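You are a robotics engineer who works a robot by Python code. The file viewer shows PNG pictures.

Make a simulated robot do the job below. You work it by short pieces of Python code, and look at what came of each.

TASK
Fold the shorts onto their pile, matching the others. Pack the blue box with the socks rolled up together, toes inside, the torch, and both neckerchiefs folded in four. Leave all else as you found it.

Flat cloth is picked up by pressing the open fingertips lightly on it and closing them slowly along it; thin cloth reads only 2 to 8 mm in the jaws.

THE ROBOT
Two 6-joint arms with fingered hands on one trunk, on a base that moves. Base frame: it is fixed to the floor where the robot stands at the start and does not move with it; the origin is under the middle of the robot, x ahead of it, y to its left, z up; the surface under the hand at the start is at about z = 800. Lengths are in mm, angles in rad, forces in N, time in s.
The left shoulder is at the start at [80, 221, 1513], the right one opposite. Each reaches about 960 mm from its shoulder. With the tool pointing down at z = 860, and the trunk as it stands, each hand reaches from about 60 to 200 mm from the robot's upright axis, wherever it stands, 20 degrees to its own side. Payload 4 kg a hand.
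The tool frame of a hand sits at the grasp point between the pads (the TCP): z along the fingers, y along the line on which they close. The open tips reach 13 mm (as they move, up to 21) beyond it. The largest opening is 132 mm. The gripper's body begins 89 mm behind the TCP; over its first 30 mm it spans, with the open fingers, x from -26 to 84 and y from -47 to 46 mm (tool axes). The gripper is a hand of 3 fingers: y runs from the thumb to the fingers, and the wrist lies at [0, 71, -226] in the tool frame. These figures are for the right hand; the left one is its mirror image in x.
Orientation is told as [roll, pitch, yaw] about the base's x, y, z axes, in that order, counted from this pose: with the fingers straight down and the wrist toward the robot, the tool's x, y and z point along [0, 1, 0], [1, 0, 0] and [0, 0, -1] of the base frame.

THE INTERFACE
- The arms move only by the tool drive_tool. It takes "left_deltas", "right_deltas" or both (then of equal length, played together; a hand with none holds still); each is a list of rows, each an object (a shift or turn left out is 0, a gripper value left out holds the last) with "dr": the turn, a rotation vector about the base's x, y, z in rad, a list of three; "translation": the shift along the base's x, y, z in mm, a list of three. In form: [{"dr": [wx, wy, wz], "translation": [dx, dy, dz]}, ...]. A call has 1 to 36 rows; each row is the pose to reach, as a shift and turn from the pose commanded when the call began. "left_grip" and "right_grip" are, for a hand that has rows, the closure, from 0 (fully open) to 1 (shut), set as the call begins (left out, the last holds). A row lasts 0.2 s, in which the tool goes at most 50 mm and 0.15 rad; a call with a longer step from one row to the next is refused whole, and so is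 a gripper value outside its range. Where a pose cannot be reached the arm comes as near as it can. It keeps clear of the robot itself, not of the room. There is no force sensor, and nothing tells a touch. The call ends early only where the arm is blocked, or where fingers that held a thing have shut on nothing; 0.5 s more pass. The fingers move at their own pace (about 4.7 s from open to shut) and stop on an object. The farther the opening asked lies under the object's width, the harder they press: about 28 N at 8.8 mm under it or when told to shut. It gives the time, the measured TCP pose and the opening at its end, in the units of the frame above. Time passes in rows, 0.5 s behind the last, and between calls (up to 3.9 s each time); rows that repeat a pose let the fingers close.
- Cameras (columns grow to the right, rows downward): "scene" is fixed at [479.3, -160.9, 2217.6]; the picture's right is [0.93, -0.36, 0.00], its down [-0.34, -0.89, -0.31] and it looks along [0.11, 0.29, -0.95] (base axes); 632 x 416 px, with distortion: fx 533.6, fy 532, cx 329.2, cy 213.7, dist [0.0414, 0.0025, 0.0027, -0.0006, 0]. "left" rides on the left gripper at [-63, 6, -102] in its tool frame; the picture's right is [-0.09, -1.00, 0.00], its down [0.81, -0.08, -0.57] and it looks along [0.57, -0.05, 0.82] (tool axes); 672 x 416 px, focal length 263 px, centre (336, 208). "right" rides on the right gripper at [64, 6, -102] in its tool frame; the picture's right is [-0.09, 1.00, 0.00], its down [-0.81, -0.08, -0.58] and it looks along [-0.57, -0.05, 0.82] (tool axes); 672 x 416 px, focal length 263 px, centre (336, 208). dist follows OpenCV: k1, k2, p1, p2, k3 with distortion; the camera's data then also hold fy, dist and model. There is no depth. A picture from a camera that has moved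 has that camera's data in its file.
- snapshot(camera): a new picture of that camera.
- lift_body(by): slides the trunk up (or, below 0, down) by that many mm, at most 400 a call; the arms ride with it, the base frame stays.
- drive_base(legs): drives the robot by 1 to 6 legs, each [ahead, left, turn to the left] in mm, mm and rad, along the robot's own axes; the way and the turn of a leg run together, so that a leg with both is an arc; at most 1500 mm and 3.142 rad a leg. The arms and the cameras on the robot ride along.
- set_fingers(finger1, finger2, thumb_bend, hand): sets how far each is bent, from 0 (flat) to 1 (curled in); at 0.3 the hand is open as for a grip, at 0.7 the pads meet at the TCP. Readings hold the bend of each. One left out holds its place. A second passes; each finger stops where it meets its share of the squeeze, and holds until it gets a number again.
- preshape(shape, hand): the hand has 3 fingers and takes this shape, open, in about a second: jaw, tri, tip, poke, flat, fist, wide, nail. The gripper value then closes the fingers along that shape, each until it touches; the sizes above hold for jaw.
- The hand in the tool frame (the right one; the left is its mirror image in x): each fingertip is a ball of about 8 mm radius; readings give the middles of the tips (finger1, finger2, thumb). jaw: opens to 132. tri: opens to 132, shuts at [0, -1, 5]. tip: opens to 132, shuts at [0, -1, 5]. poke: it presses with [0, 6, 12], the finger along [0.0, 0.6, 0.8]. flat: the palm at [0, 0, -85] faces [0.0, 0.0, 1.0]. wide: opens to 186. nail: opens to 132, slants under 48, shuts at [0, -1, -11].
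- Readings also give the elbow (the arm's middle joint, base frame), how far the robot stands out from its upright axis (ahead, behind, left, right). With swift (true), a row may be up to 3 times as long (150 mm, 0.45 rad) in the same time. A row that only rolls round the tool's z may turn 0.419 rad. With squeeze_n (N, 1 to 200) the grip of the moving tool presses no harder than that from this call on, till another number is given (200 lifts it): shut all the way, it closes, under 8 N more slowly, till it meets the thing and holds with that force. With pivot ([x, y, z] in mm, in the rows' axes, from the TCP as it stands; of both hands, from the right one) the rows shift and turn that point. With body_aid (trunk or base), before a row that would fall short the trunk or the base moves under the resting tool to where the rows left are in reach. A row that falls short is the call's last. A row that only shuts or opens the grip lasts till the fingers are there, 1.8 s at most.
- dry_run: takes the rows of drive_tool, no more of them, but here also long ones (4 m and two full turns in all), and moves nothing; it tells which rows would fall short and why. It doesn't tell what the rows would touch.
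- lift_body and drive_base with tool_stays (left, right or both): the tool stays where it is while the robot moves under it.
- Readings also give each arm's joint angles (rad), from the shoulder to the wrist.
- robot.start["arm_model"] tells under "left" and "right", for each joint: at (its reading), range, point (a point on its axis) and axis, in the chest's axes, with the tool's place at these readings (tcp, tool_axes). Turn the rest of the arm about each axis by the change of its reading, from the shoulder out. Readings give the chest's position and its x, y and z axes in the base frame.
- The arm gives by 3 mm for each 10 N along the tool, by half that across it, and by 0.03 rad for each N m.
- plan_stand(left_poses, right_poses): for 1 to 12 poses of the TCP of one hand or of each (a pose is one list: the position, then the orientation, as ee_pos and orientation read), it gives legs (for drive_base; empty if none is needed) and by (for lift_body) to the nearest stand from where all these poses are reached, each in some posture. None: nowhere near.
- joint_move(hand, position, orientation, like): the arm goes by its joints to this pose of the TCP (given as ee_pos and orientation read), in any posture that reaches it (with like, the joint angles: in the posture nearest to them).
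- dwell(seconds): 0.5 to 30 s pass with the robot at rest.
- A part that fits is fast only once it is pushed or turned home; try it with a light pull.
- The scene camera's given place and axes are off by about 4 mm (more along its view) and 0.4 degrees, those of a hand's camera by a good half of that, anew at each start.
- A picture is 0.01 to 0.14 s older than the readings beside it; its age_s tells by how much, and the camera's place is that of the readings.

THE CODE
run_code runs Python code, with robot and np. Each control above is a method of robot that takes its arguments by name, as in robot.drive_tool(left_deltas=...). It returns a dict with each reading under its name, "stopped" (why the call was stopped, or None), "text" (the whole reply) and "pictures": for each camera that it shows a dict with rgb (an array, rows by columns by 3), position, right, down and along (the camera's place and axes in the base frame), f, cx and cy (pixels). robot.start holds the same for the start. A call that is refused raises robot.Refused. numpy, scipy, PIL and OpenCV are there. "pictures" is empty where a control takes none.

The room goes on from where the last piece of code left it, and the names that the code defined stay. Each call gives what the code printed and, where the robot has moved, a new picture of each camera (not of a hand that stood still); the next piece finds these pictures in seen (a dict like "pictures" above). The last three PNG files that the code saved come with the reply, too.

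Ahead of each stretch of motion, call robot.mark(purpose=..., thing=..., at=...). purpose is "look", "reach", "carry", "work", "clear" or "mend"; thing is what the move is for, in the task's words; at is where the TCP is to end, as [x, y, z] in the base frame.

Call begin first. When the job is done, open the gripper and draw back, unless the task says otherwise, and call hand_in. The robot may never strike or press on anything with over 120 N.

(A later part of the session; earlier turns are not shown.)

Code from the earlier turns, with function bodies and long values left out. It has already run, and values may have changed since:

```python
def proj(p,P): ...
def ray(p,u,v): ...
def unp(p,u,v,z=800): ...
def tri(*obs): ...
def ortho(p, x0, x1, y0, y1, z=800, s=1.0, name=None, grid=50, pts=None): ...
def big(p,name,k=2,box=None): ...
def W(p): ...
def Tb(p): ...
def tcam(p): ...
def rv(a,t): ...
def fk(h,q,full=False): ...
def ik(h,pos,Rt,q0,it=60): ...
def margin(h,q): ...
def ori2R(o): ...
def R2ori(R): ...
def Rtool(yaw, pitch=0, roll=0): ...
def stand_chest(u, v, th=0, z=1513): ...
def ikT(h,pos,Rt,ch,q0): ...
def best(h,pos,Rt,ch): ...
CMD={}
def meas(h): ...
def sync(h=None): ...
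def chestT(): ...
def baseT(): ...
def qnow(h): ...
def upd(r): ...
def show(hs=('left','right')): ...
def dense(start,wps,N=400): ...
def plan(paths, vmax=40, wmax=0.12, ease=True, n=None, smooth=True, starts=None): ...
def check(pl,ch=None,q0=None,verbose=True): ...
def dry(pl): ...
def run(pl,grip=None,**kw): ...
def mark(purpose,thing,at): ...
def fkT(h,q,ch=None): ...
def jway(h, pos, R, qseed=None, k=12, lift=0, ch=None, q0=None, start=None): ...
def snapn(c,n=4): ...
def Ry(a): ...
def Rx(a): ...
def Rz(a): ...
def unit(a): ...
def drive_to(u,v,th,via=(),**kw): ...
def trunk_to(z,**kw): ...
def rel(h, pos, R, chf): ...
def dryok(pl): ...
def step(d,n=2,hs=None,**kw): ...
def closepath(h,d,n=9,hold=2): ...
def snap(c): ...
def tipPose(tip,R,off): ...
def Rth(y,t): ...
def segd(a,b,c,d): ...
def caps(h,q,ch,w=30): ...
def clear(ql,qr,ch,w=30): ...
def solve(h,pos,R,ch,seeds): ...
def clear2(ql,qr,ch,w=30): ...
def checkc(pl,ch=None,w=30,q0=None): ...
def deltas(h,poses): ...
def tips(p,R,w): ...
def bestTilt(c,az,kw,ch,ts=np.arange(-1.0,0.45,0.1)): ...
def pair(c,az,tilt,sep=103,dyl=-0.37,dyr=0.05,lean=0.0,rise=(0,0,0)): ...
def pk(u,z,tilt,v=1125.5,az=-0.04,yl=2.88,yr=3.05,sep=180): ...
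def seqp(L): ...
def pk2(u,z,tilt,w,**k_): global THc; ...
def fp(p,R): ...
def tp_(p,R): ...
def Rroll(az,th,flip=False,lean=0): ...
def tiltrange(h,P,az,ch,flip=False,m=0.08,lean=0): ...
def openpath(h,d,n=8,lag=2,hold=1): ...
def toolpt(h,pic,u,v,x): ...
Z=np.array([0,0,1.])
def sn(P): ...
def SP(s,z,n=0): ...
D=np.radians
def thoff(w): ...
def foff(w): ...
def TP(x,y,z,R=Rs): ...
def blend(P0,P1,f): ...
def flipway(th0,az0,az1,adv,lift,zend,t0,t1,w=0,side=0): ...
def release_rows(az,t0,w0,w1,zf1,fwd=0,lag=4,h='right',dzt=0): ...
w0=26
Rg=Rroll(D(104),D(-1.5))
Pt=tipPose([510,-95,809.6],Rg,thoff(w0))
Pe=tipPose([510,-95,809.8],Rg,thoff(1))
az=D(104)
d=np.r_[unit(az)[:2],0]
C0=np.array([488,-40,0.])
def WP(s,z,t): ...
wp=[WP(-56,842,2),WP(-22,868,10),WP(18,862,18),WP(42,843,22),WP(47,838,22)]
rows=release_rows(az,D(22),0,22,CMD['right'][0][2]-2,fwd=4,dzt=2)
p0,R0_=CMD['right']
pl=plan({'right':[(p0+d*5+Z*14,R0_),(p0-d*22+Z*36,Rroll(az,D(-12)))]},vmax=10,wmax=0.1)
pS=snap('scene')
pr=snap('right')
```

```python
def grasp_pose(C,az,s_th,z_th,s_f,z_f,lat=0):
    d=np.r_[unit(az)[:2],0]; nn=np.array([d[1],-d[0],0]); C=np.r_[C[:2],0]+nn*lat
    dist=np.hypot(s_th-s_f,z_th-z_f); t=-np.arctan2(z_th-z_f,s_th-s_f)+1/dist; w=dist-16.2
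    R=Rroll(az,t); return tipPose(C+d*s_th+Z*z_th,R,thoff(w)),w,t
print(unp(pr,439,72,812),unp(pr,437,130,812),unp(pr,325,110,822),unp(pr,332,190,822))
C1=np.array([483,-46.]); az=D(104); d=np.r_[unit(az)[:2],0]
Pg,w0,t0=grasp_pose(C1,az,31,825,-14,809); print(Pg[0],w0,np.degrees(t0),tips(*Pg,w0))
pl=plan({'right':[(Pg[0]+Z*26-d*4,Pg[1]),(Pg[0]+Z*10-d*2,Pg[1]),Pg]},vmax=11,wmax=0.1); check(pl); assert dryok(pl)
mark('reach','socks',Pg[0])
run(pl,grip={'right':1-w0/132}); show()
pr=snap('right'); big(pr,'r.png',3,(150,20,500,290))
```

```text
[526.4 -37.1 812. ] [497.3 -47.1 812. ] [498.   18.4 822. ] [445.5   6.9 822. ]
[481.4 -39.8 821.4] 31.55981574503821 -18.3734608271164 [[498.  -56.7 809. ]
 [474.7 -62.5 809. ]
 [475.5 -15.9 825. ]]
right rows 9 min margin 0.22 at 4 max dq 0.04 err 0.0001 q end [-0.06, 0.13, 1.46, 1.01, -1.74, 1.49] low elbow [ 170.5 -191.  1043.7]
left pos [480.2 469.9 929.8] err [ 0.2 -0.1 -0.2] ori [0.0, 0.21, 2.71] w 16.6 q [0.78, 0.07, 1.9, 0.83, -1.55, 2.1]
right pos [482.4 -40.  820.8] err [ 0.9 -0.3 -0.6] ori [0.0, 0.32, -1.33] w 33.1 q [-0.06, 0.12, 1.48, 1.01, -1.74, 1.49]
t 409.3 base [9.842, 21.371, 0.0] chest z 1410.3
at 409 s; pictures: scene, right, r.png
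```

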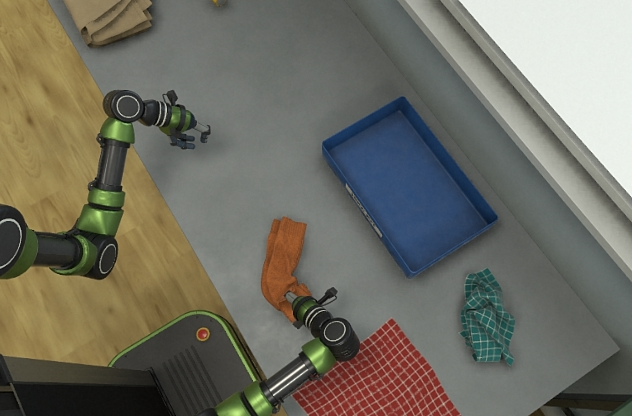

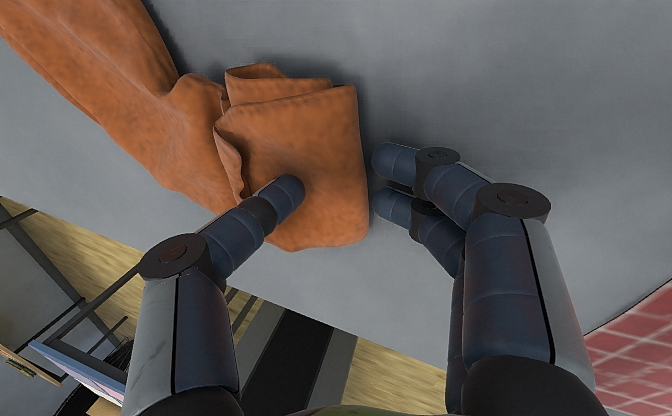

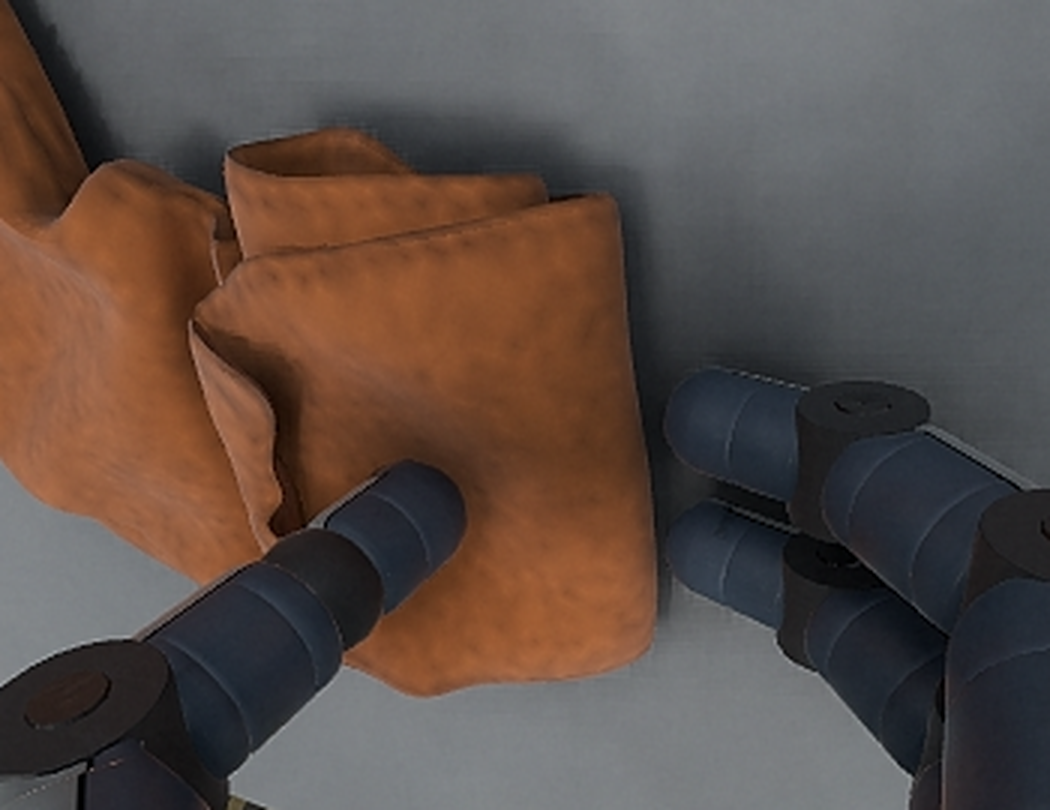

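```python
Pg2,w1,t1=grasp_pose(C1,az,33,821.0,-14,808.8); thp=tips(*Pg2,w1)[2]
run({'right':[Pg2]}); show()
Pe=tipPose(thp,Pg2[1],thoff(3))
run({'right':closepath('right',Pe[0]-Pg2[0],n=6,hold=3)},grip={'right':1}); show()
pr=snap('right'); big(pr,'r.png',3,(150,20,500,290))
```

```text
left pos [480.  470.  929.8] err [ 0.  -0.  -0.2] ori [0.0, 0.21, 2.71] w 16.6 q [0.78, 0.07, 1.89, 0.83, -1.55, 2.1]
right pos [481.6 -38.1 819.9] err [0.5 0.3 0.5] ori [-0.0, 0.23, -1.33] w 32.0 q [-0.1, 0.11, 1.52, 0.93, -1.72, 1.53]
t 410.2 base [9.842, 21.371, 0.0] chest z 1410.3
left pos [480.2 470.  929.8] err [ 0.2 -0.  -0.2] ori [0.0, 0.21, 2.71] w 16.6 q [0.78, 0.07, 1.89, 0.83, -1.55, 2.1]
right pos [478.3 -24.4 823. ] err [0.6 0.2 0.2] ori [-0.0, 0.23, -1.33] w 0.0 q [-0.14, 0.11, 1.53, 0.94, -1.7, 1.56]
t 412.6 base [9.842, 21.371, 0.0] chest z 1410.2
at 413 s; pictures: scene, right, r.png
```

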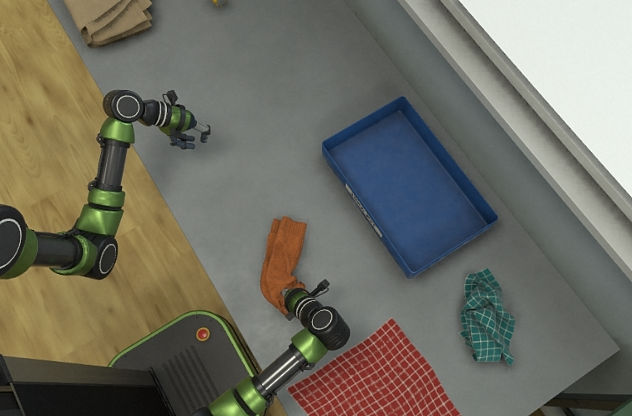

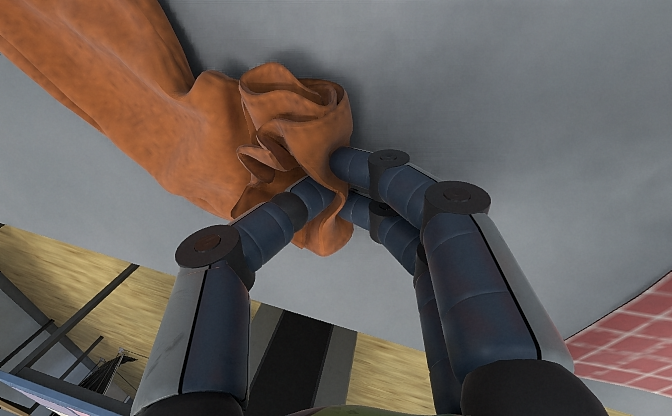

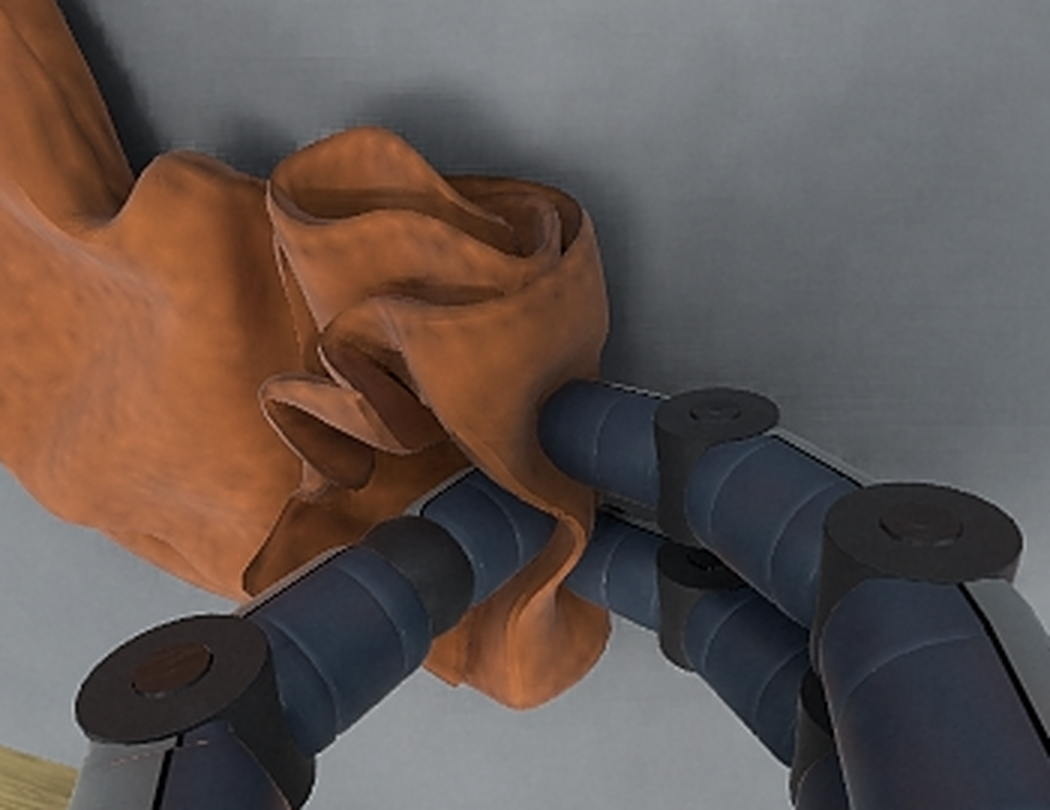

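```python
th0=tips(*CMD['right'],0)[2]; print(th0)
def TH(p,az,t): return tipPose(np.array(p,float),Rroll(D(az),D(t)),thoff(0))
wp=[TH(th0+[0,4,12],101,-6),TH(th0+[1,14,25],94,8),TH(th0+[4,28,26],86,20)]
pl=plan({'right':wp},vmax=7,wmax=0.08); check(pl); assert dryok(pl)
mark('work','socks',wp[-1][0])
run(pl); show()
pS=snap('scene'); pr=snap('right'); ortho(pS,380,640,-200,220,z=815,s=2.5,name='o.png'); big(pr,'r.png',3,(120,20,470,290)); big(snap('left'),'l.png',6,(350,250,500,416))
```

```text
[475.4 -15.4 820.7]
right rows 11 min margin 0.32 at 0 max dq 0.07 err 0.0000 q end [-0.5, 0.19, 1.61, 0.29, -1.6, 2.18] low elbow [ 157.4 -180.8 1041.2]
left pos [480.3 470.3 929.6] err [ 0.3  0.3 -0.4] ori [0.0, 0.21, 2.71] w 16.6 q [0.78, 0.07, 1.9, 0.83, -1.55, 2.1]
right pos [479.    5.9 853. ] err [ 0.1 -0.1 -0.7] ori [-0.0, -0.34, -1.64] w 0.0 q [-0.5, 0.18, 1.63, 0.3, -1.61, 2.18]
t 415.8 base [9.842, 21.371, 0.0] chest z 1410.2
at 416 s; pictures: scene, right, o.png, r.png, l.png
```

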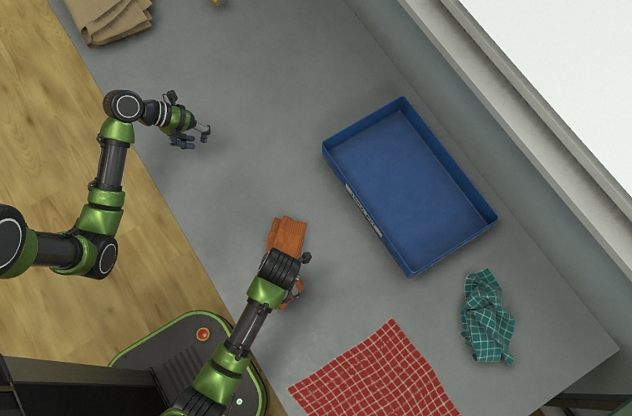

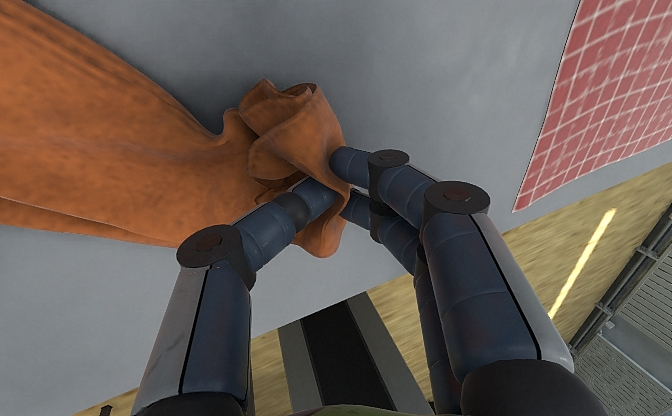

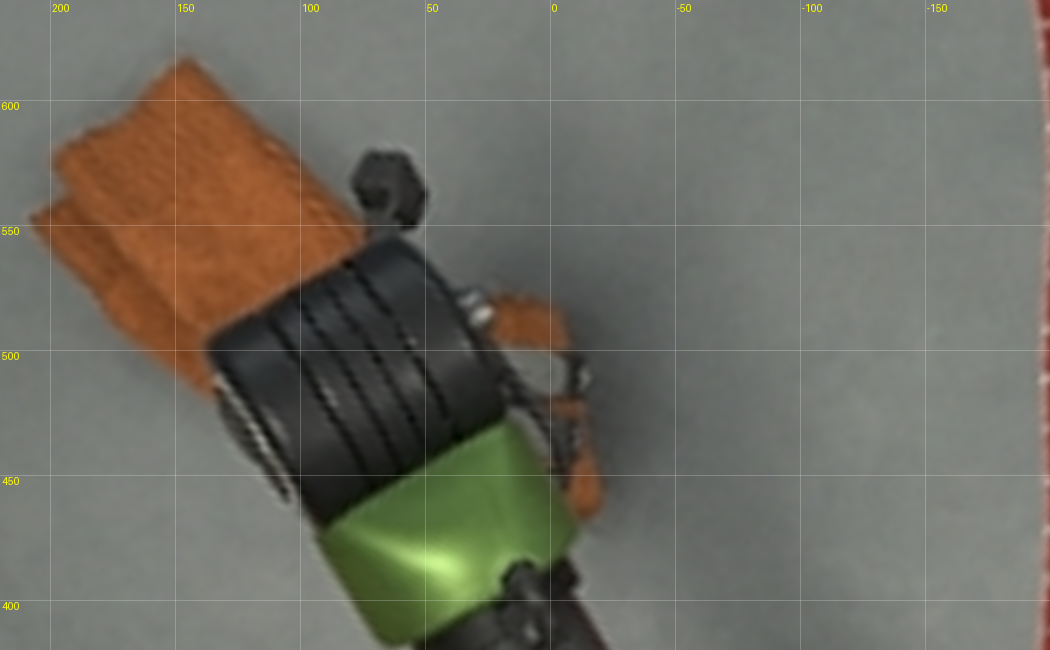

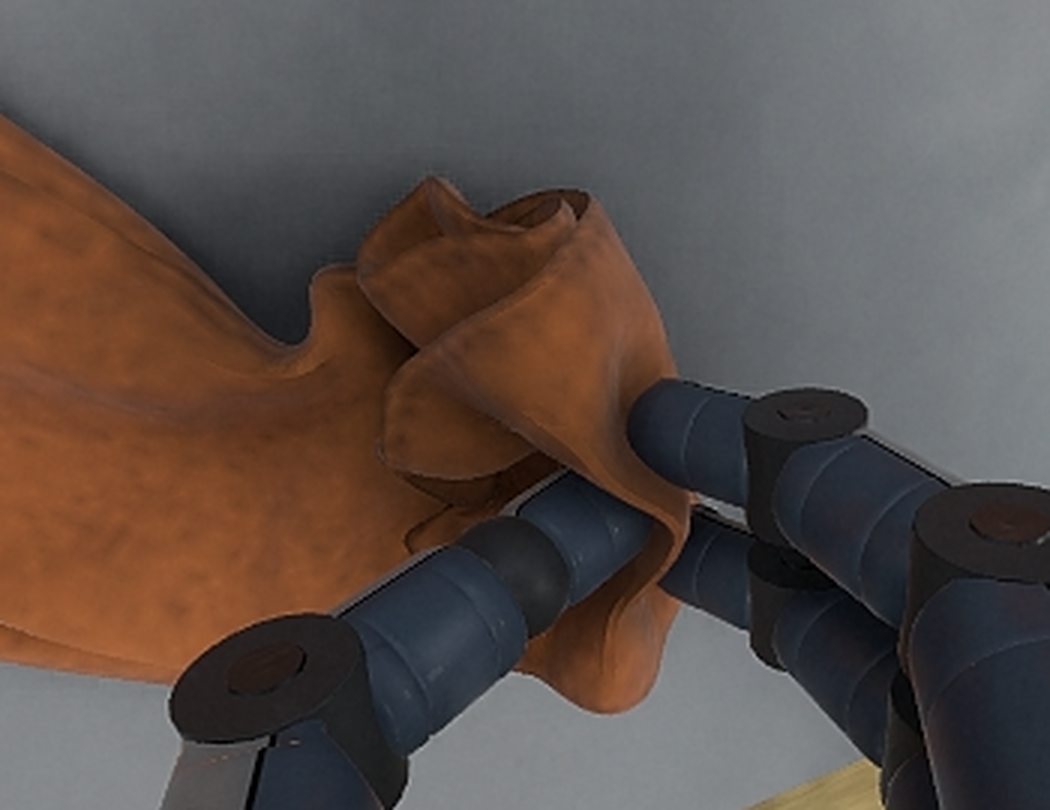

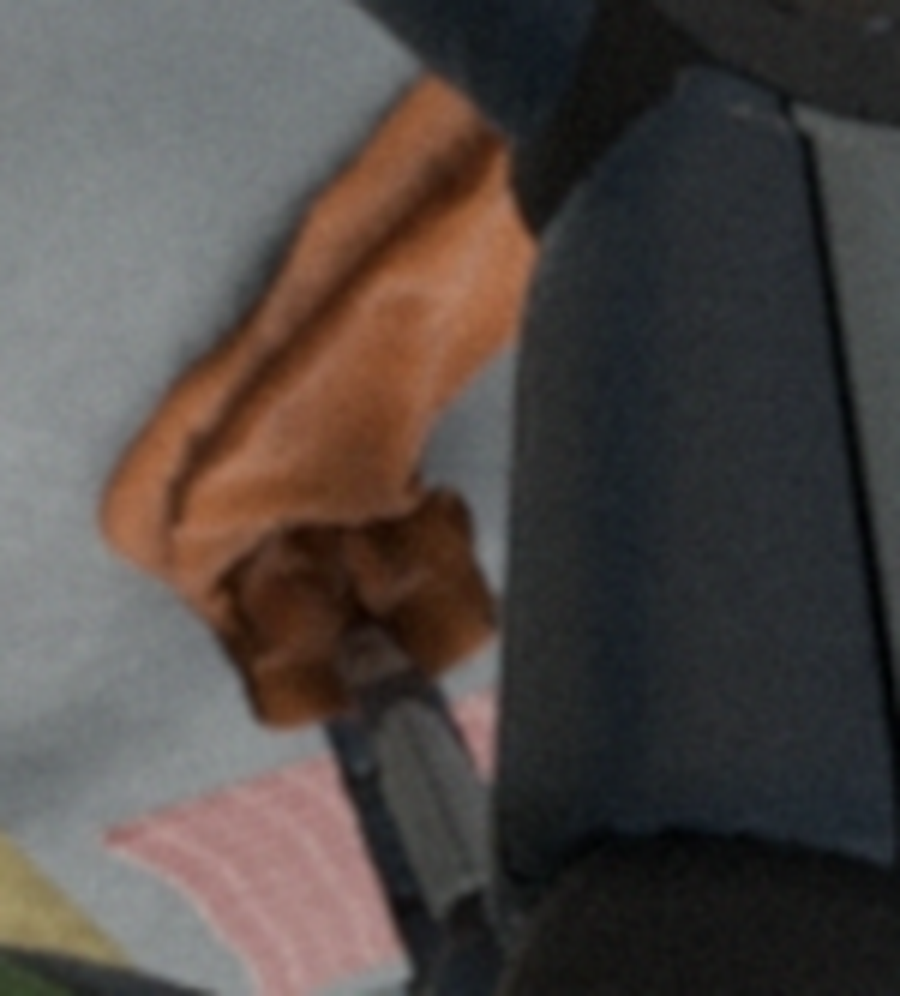

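```python
wp=[TH([483,32,846],82,32),TH([489,52,836],77,42)]
pl=plan({'right':wp},vmax=7,wmax=0.08); check(pl); assert dryok(pl)
mark('work','socks',wp[-1][0])
run(pl); show()
pS=snap('scene'); pr=snap('right'); ortho(pS,380,640,-200,220,z=815,s=2.5,name='o.png'); big(pr,'r.png',3,(120,20,470,290)); big(snap('left'),'l.png',6,(350,250,500,416))
```

```text
right rows 9 min margin 0.37 at 4 max dq 0.08 err 0.0000 q end [-0.68, 0.47, 1.11, -0.02, -1.61, 2.48] low elbow [ 183.  -143.8 1050.8]
left pos [480.4 470.2 929.5] err [ 0.4  0.2 -0.5] ori [0.0, 0.21, 2.71] w 16.6 q [0.78, 0.07, 1.9, 0.83, -1.55, 2.1]
right pos [488.7  47.8 843.9] err [ 0.5 -0.7 -1.1] ori [-0.0, -0.73, -1.8] w 0.0 q [-0.68, 0.46, 1.14, -0.02, -1.62, 2.48]
t 418.0 base [9.842, 21.371, 0.0] chest z 1410.3
at 419 s; pictures: scene, right, o.png, r.png, l.png
```

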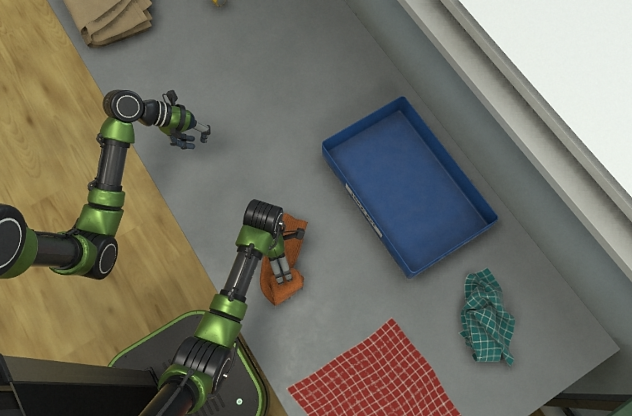

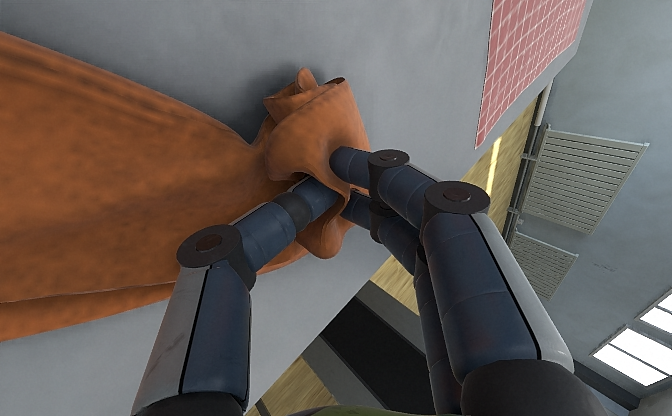

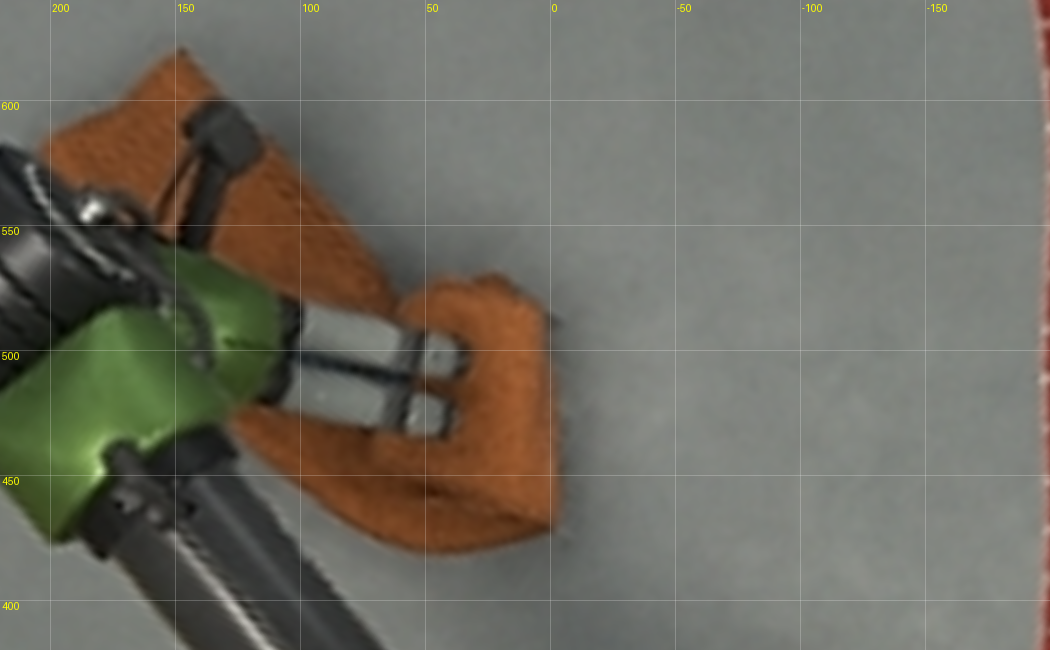

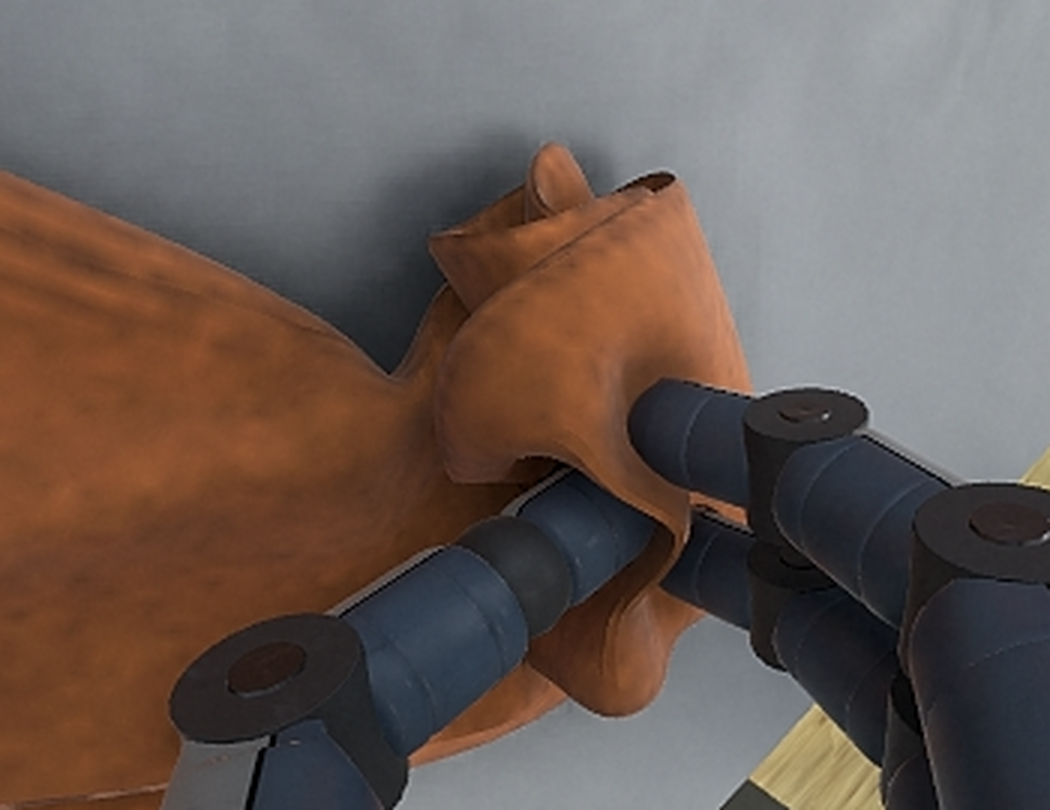

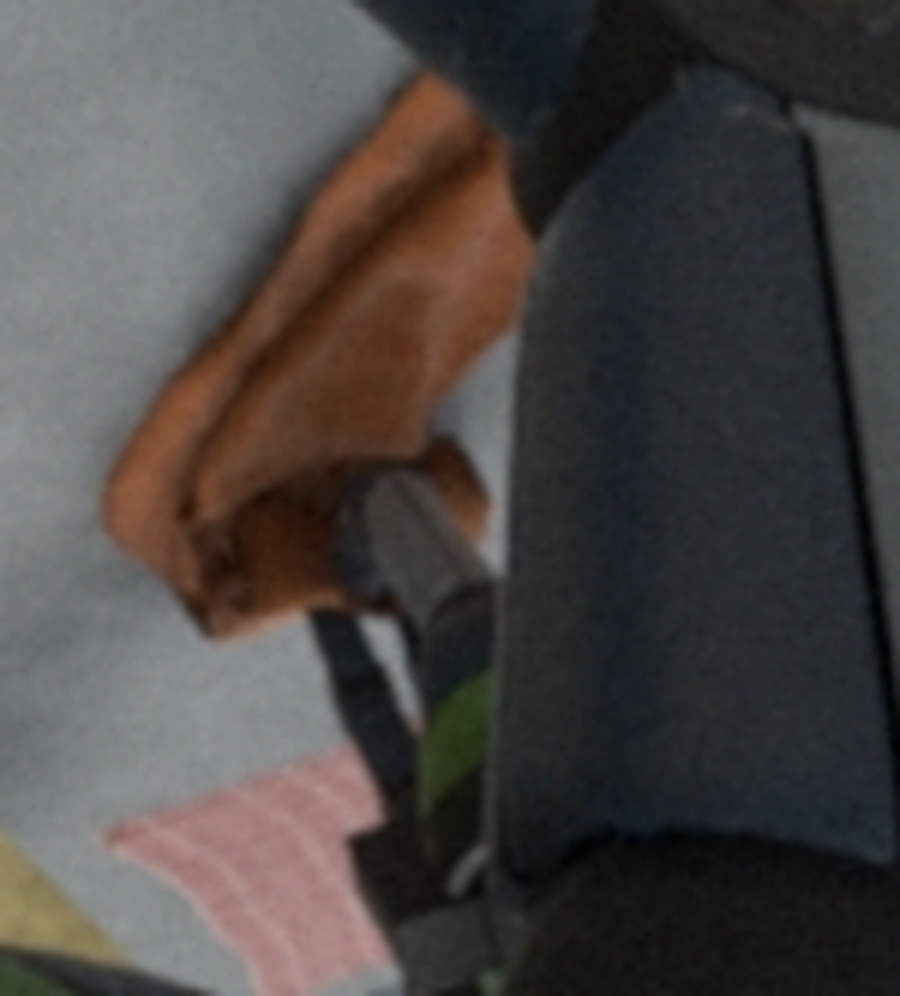

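```python
def release2(az,t0,w1,zf1,zth,fwd=0,lag=4,h='right',w0=0):
    p,R=CMD[h]; f0=p+R@foff(w0); d=np.r_[unit(az)[:2],0]; th_z=(p+R@thoff(w0))[2]
    n=int(np.ceil((w1-w0)/5.6)); rows=[]; tp=t0
    for i in range(lag+n+1):
        f=np.clip((i+1-lag)/n,0,1); w=w0+(w1-w0)*f; g=min(1,(i+1)/(lag+2))
        ft=f0+d*fwd*g; ft[2]=f0[2]+(zf1-f0[2])*g
        tl=np.arcsin(np.clip((ft[2]-(th_z+(zth-th_z)*g)+1)/(w+16.2),-1,1))
        tp=min(tp,max(tl,tp-D(6)))
        rows.append(tipPose(ft,Rroll(az,tp),foff(w)))
    return rows
rows=release2(D(77),D(42),46,833,831,fwd=2)
print([(round(np.degrees(np.arcsin(R[2,1]))),p.round(0).tolist()) for p,R in rows]); check({'right':rows})
mark('work','socks',rows[-1][0])
run({'right':rows},grip={'right':1-46/132}); show()
pS=snap('scene'); pr=snap('right'); ortho(pS,380,640,-200,220,z=815,s=2.5,name='o.png'); big(pr,'r.png',3,(170,20,520,290)); big(snap('left'),'l.png',6,(350,250,500,416))
```

```text
[(37, [488.0, 49.0, 844.0]), (31, [488.0, 49.0, 842.0]), (26, [488.0, 49.0, 841.0]), (21, [488.0, 50.0, 840.0]), (15, [489.0, 52.0, 838.0]), (9, [490.0, 54.0, 836.0]), (5, [490.0, 57.0, 837.0]), (5, [491.0, 59.0, 837.0]), (4, [491.0, 62.0, 837.0]), (4, [492.0, 64.0, 837.0]), (3, [492.0, 67.0, 837.0]), (3, [493.0, 69.0, 837.0]), (3, [494.0, 71.0, 837.0]), (3, [494.0, 71.0, 837.0])]
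right rows 14 min margin 0.42 at 0 max dq 0.10 err 0.0001 q end [-0.5, 0.18, 1.55, 0.49, -1.3, 2.26] low elbow [ 175.  -151.5 1047.7]
left pos [480.2 470.2 929.6] err [ 0.2  0.2 -0.4] ori [0.0, 0.21, 2.71] w 16.6 q [0.78, 0.07, 1.9, 0.83, -1.55, 2.1]
right pos [493.7  70.8 836. ] err [ 0.2 -0.7 -0.8] ori [0.0, -0.05, -1.8] w 46.5 q [-0.5, 0.17, 1.57, 0.48, -1.3, 2.27]
t 421.8 base [9.842, 21.371, 0.0] chest z 1410.4
at 422 s; pictures: scene, right, o.png, r.png, l.png
```

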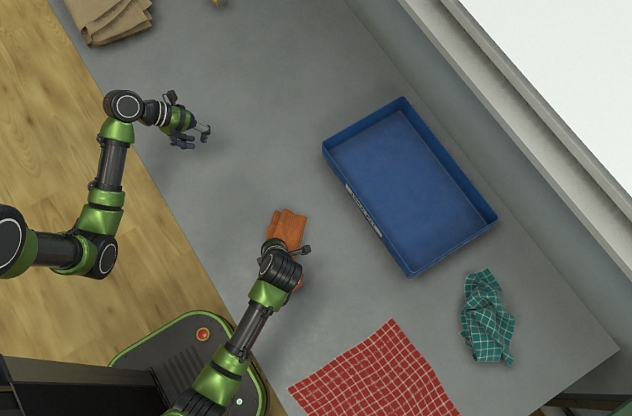

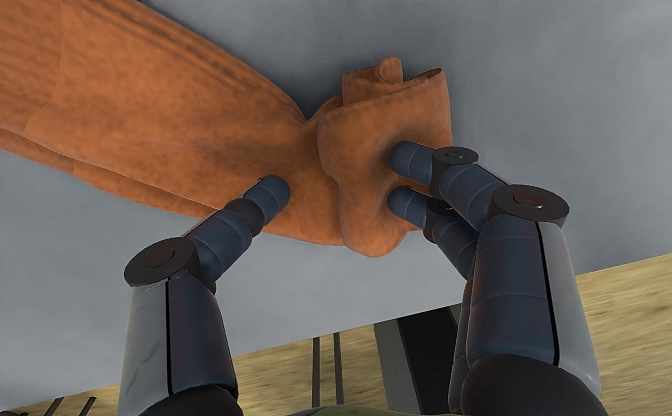

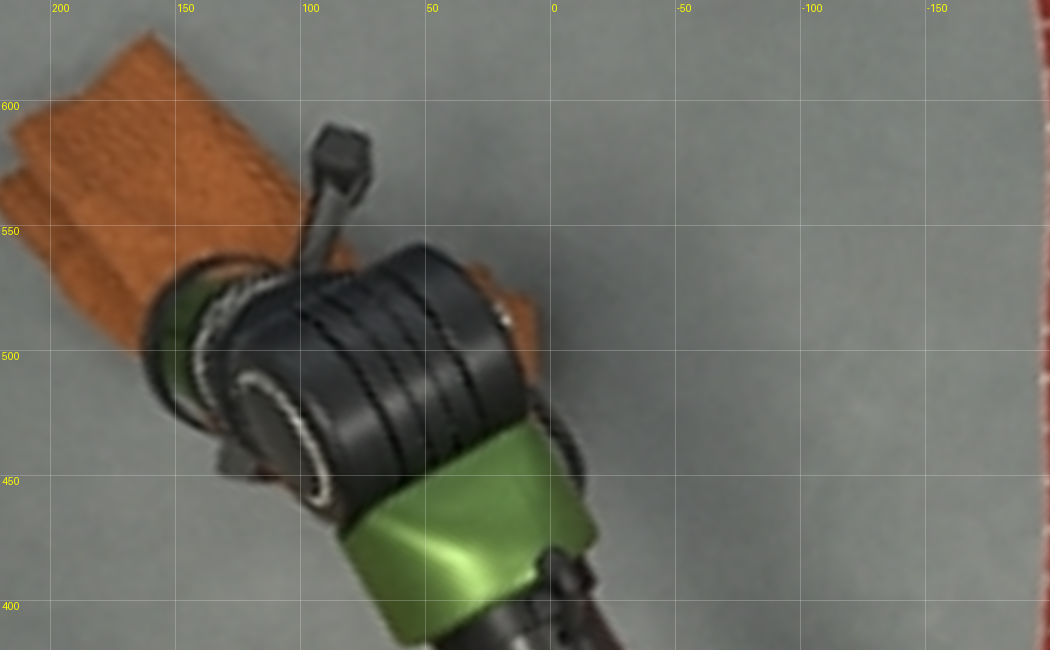

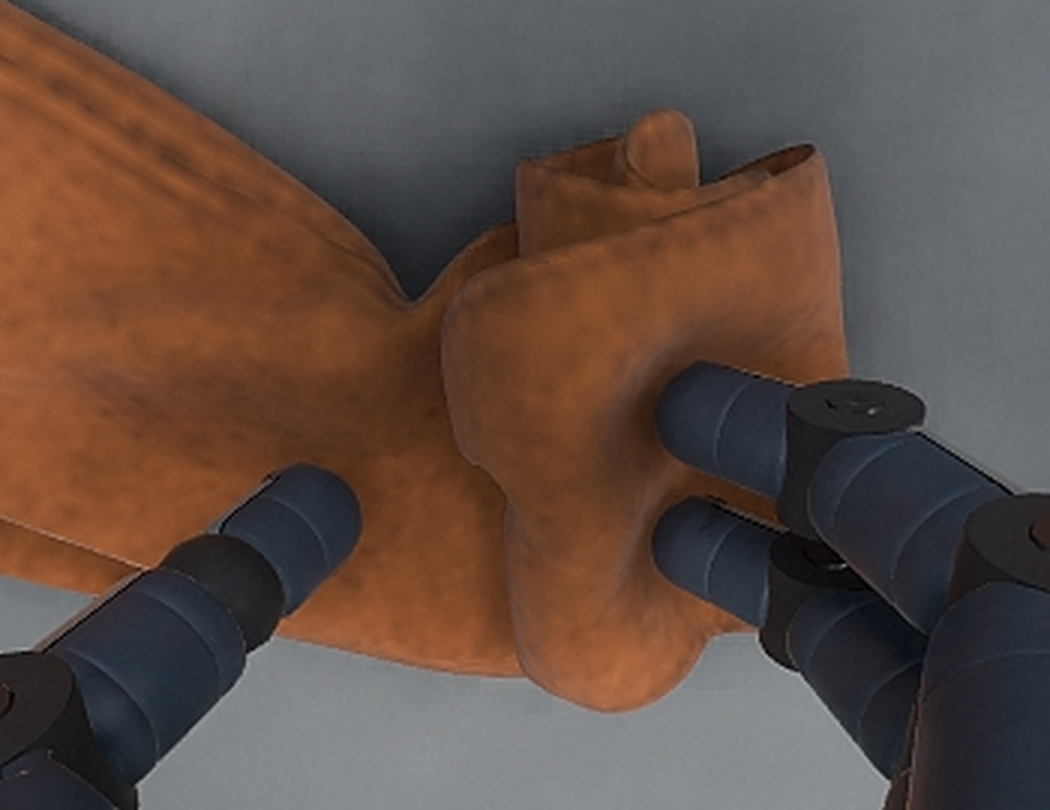

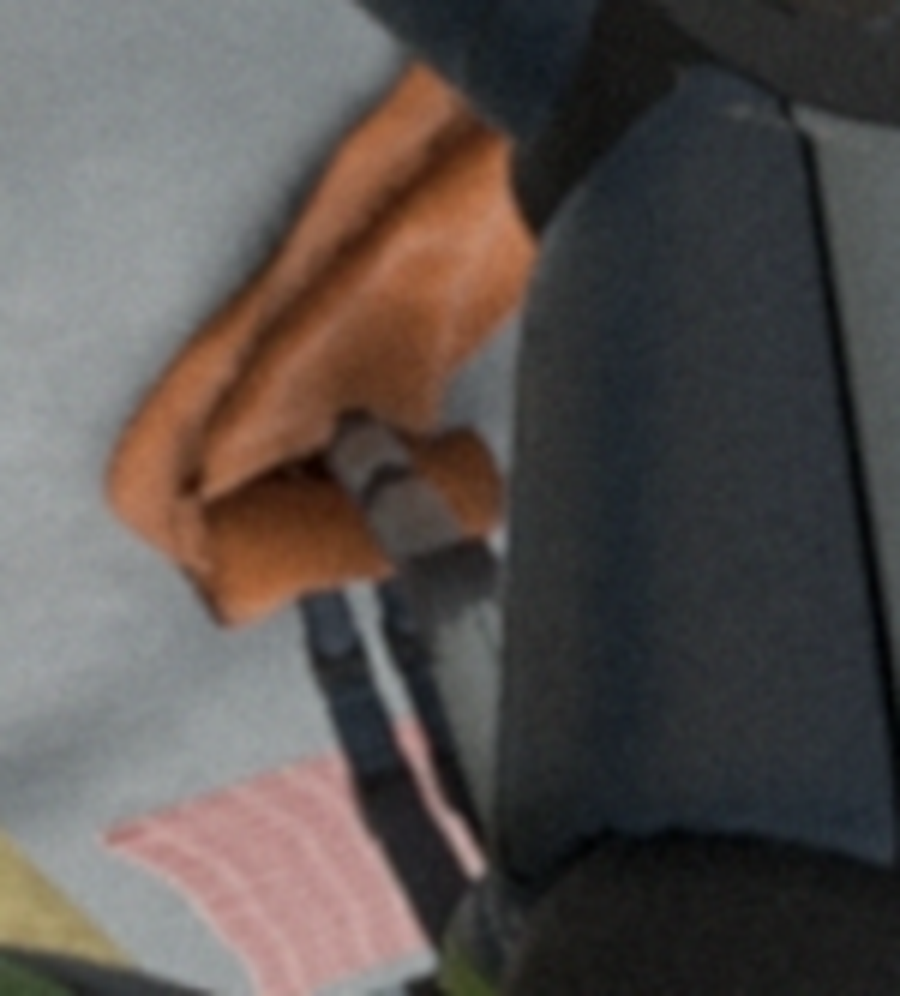

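```python
p0,R0_=CMD['right']
tgt=(np.array([478,22,880.]),Rroll(D(82),D(-18)))
pl=plan({'right':[(p0+[0,2,22],R0_),(p0+[-6,-18,44],Rroll(D(79),D(-6))),tgt]},vmax=12,wmax=0.1); check(pl); assert dryok(pl)
mark('reach','socks',tgt[0])
run(pl,grip={'right':1-50/132}); show()
pS=snap('scene'); pr=snap('right'); ortho(pS,380,660,-80,260,z=815,s=3,name='o.png'); big(pr,'r.png',3,(150,0,500,270)); ortho(pr,400,580,-40,160,z=825,s=4.5,name='o2.png',grid=25)
```

```text
right rows 9 min margin 0.62 at 8 max dq 0.10 err 0.0001 q end [-0.23, 0.01, 1.78, 0.94, -1.39, 1.95] low elbow [ 125.3 -189.7 1036.3]
left pos [480.2 469.9 929.8] err [ 0.2 -0.1 -0.2] ori [0.0, 0.21, 2.71] w 16.6 q [0.78, 0.07, 1.89, 0.83, -1.55, 2.1]
right pos [478.4  21.3 879.2] err [ 0.4 -0.7 -0.8] ori [-0.0, 0.32, -1.71] w 49.9 q [-0.23, -0.0, 1.79, 0.94, -1.39, 1.95]
t 423.9 base [9.842, 21.371, 0.0] chest z 1410.3
at 424 s; pictures: scene, right, o.png, r.png, o2.png
```

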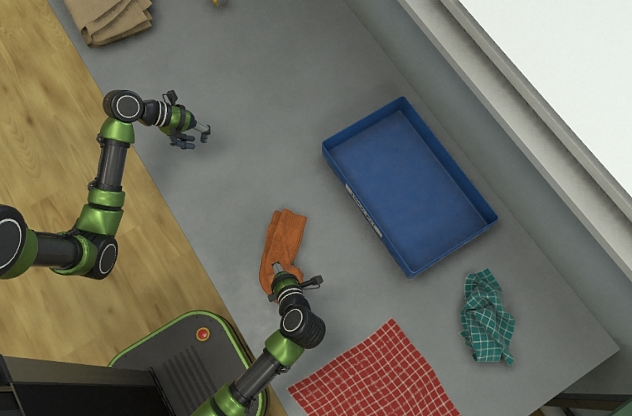

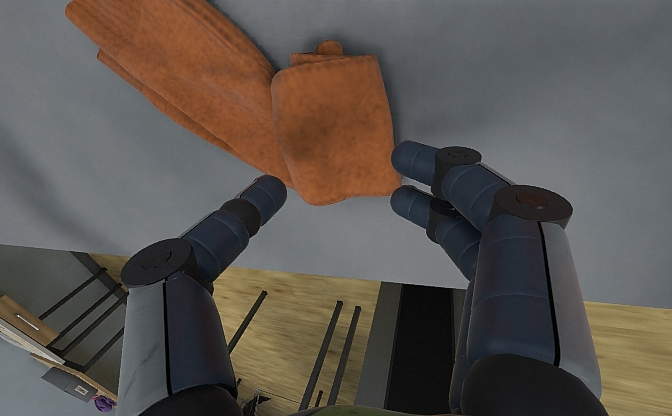

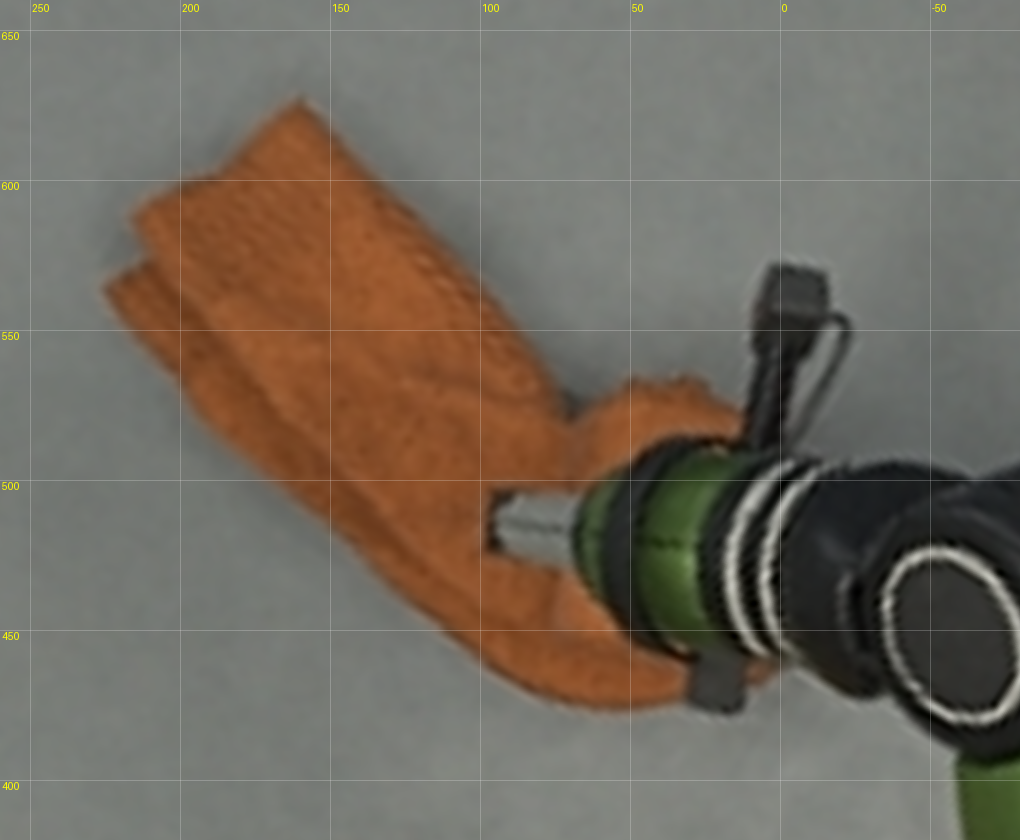

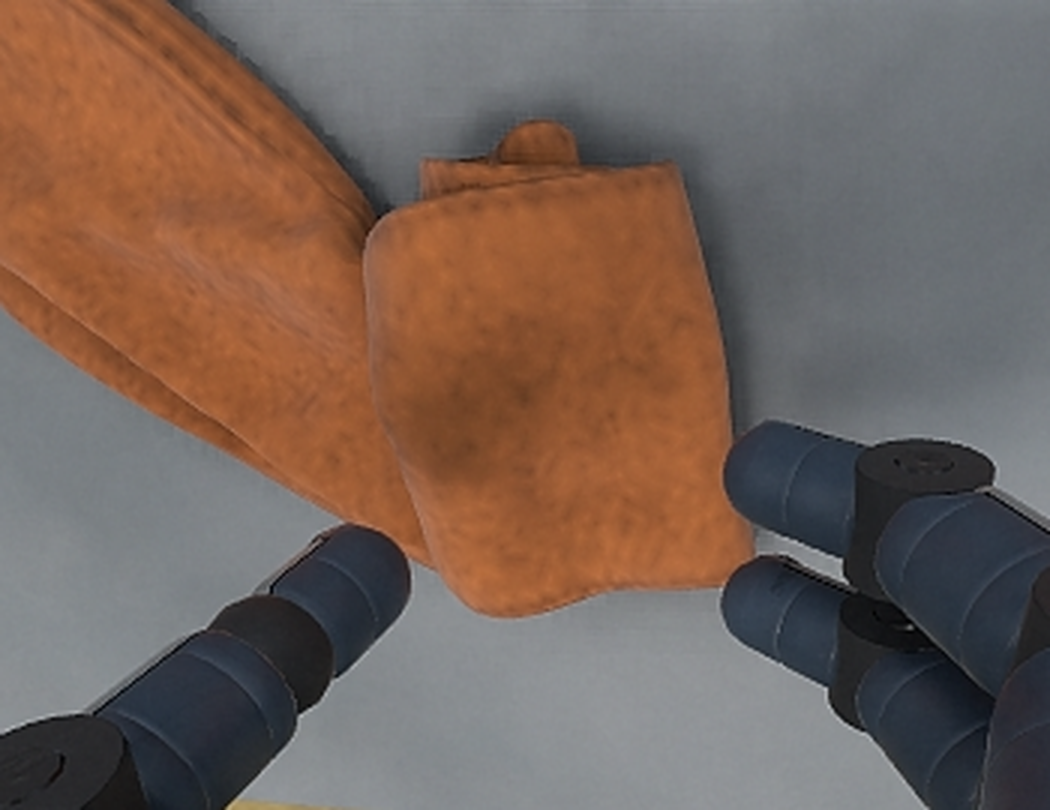

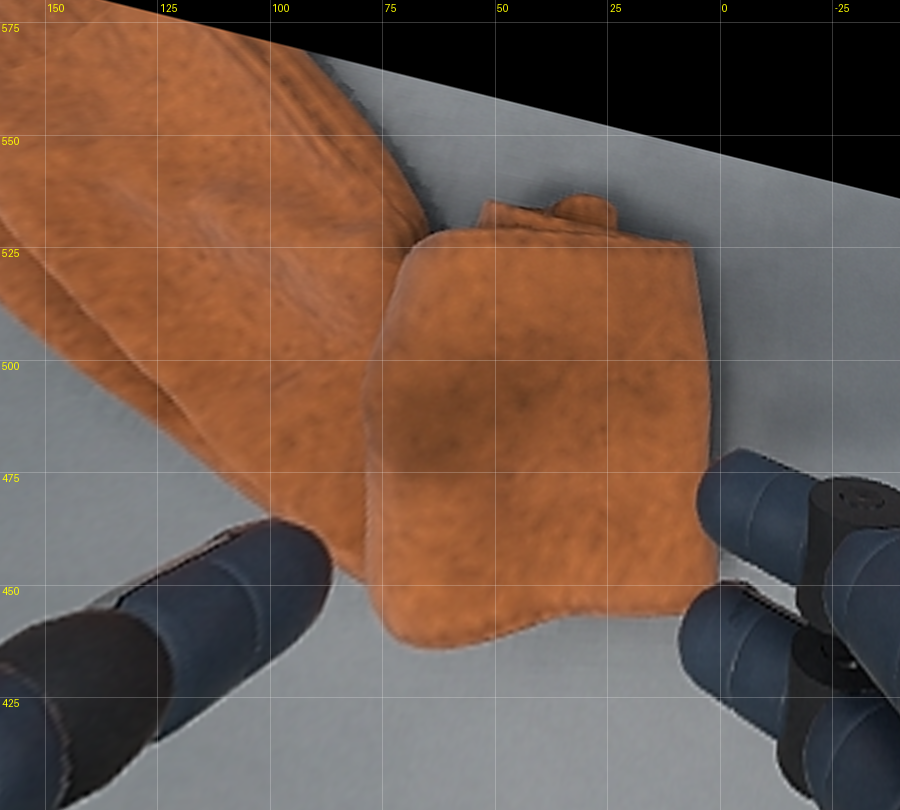

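```python
for (u,v,th,z) in [(10,21,0,1410),(10,120,0,1410),(10,170,0,1410),(40,170,0,1400),(40,220,0,1400)]:
    ch=stand_chest(u,v,th,z)
    print((u,v,th,z),[tiltrange('right',np.array(P,float),D(az),ch,m=0.06) for P,az in(([483,15,828],88),([512,110,848],50),([500,95,830],48),([565,160,852],46),([600,195,852],46))])
```

```text
(10, 21, 0, 1410) [(-75, 70), (-85, 40), (-80, 25), (-40, 0), (-40, 0)]
(10, 120, 0, 1410) [(-65, 85), (-90, 55), (-90, 55), (-90, 40), (-85, 30)]
(10, 170, 0, 1410) [(-55, 90), (-90, 60), (-90, 60), (-90, 45), (-85, 35)]
(40, 170, 0, 1400) [(-50, 90), (-90, 70), (-90, 70), (-90, 50), (-90, 40)]
(40, 220, 0, 1400) [(-30, 90), (-90, 75), (-90, 75), (-90, 55), (-90, 45)]
at 424 s; pictures: none, as the robot has not moved
```

```python
mark('reach','socks',[483,15,826])
r=drive_to(40,190,0,tool_stays='right'); snap('scene'); sync(); show()
C2=np.array([483,2.]); az=D(87); d=np.r_[unit(az)[:2],0]
Pg,w0,t0=grasp_pose(C2,az,34,828,-14,808.8); print(Pg[0],w0,np.degrees(t0),tips(*Pg,w0))
pl=plan({'right':[(Pg[0]+Z*26-d*4,Pg[1]),(Pg[0]+Z*10-d*2,Pg[1]),Pg]},vmax=11,wmax=0.1); check(pl); assert dryok(pl)
run(pl,grip={'right':1-w0/132}); show()
pr=snap('right'); big(pr,'r.png',3,(120,0,470,290))
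```

```text
left pos [510.7 642.4 930.3] err [0. 0. 0.] ori [0.0, 0.21, 2.71] w 16.6 q [0.78, 0.07, 1.89, 0.83, -1.55, 2.1]
right pos [478.   25.2 879.4] err [0. 0. 0.] ori [-0.0, 0.32, -1.71] w 49.9 q [0.24, -0.08, 1.87, 1.04, -1.78, 1.71]
t 428.2 base [43.438, 195.16, -0.005] chest z 1410.3
[483.4   9.7 822.7] 35.49758214849126 -20.693122074601895 [[494.3 -12.6 808.8]
 [470.3 -11.4 808.8]
 [484.8  36.  828. ]]
right rows 8 min margin 0.17 at 3 max dq 0.05 err 0.0001 q end [0.29, -0.01, 1.62, 1.05, -1.8, 1.48] low elbow [ 129.4  -30.  1034. ]
left pos [510.9 642.7 929.9] err [ 0.2  0.3 -0.4] ori [0.0, 0.21, 2.71] w 16.6 q [0.78, 0.07, 1.89, 0.83, -1.55, 2.1]
right pos [483.7  10.5 822.7] err [0.3 0.8 0. ] ori [0.0, 0.36, -1.62] w 36.1 q [0.29, -0.02, 1.63, 1.05, -1.8, 1.48]
t 431.0 base [43.438, 195.16, -0.005] chest z 1410.3
at 431 s; pictures: scene, right, left, r.png
```

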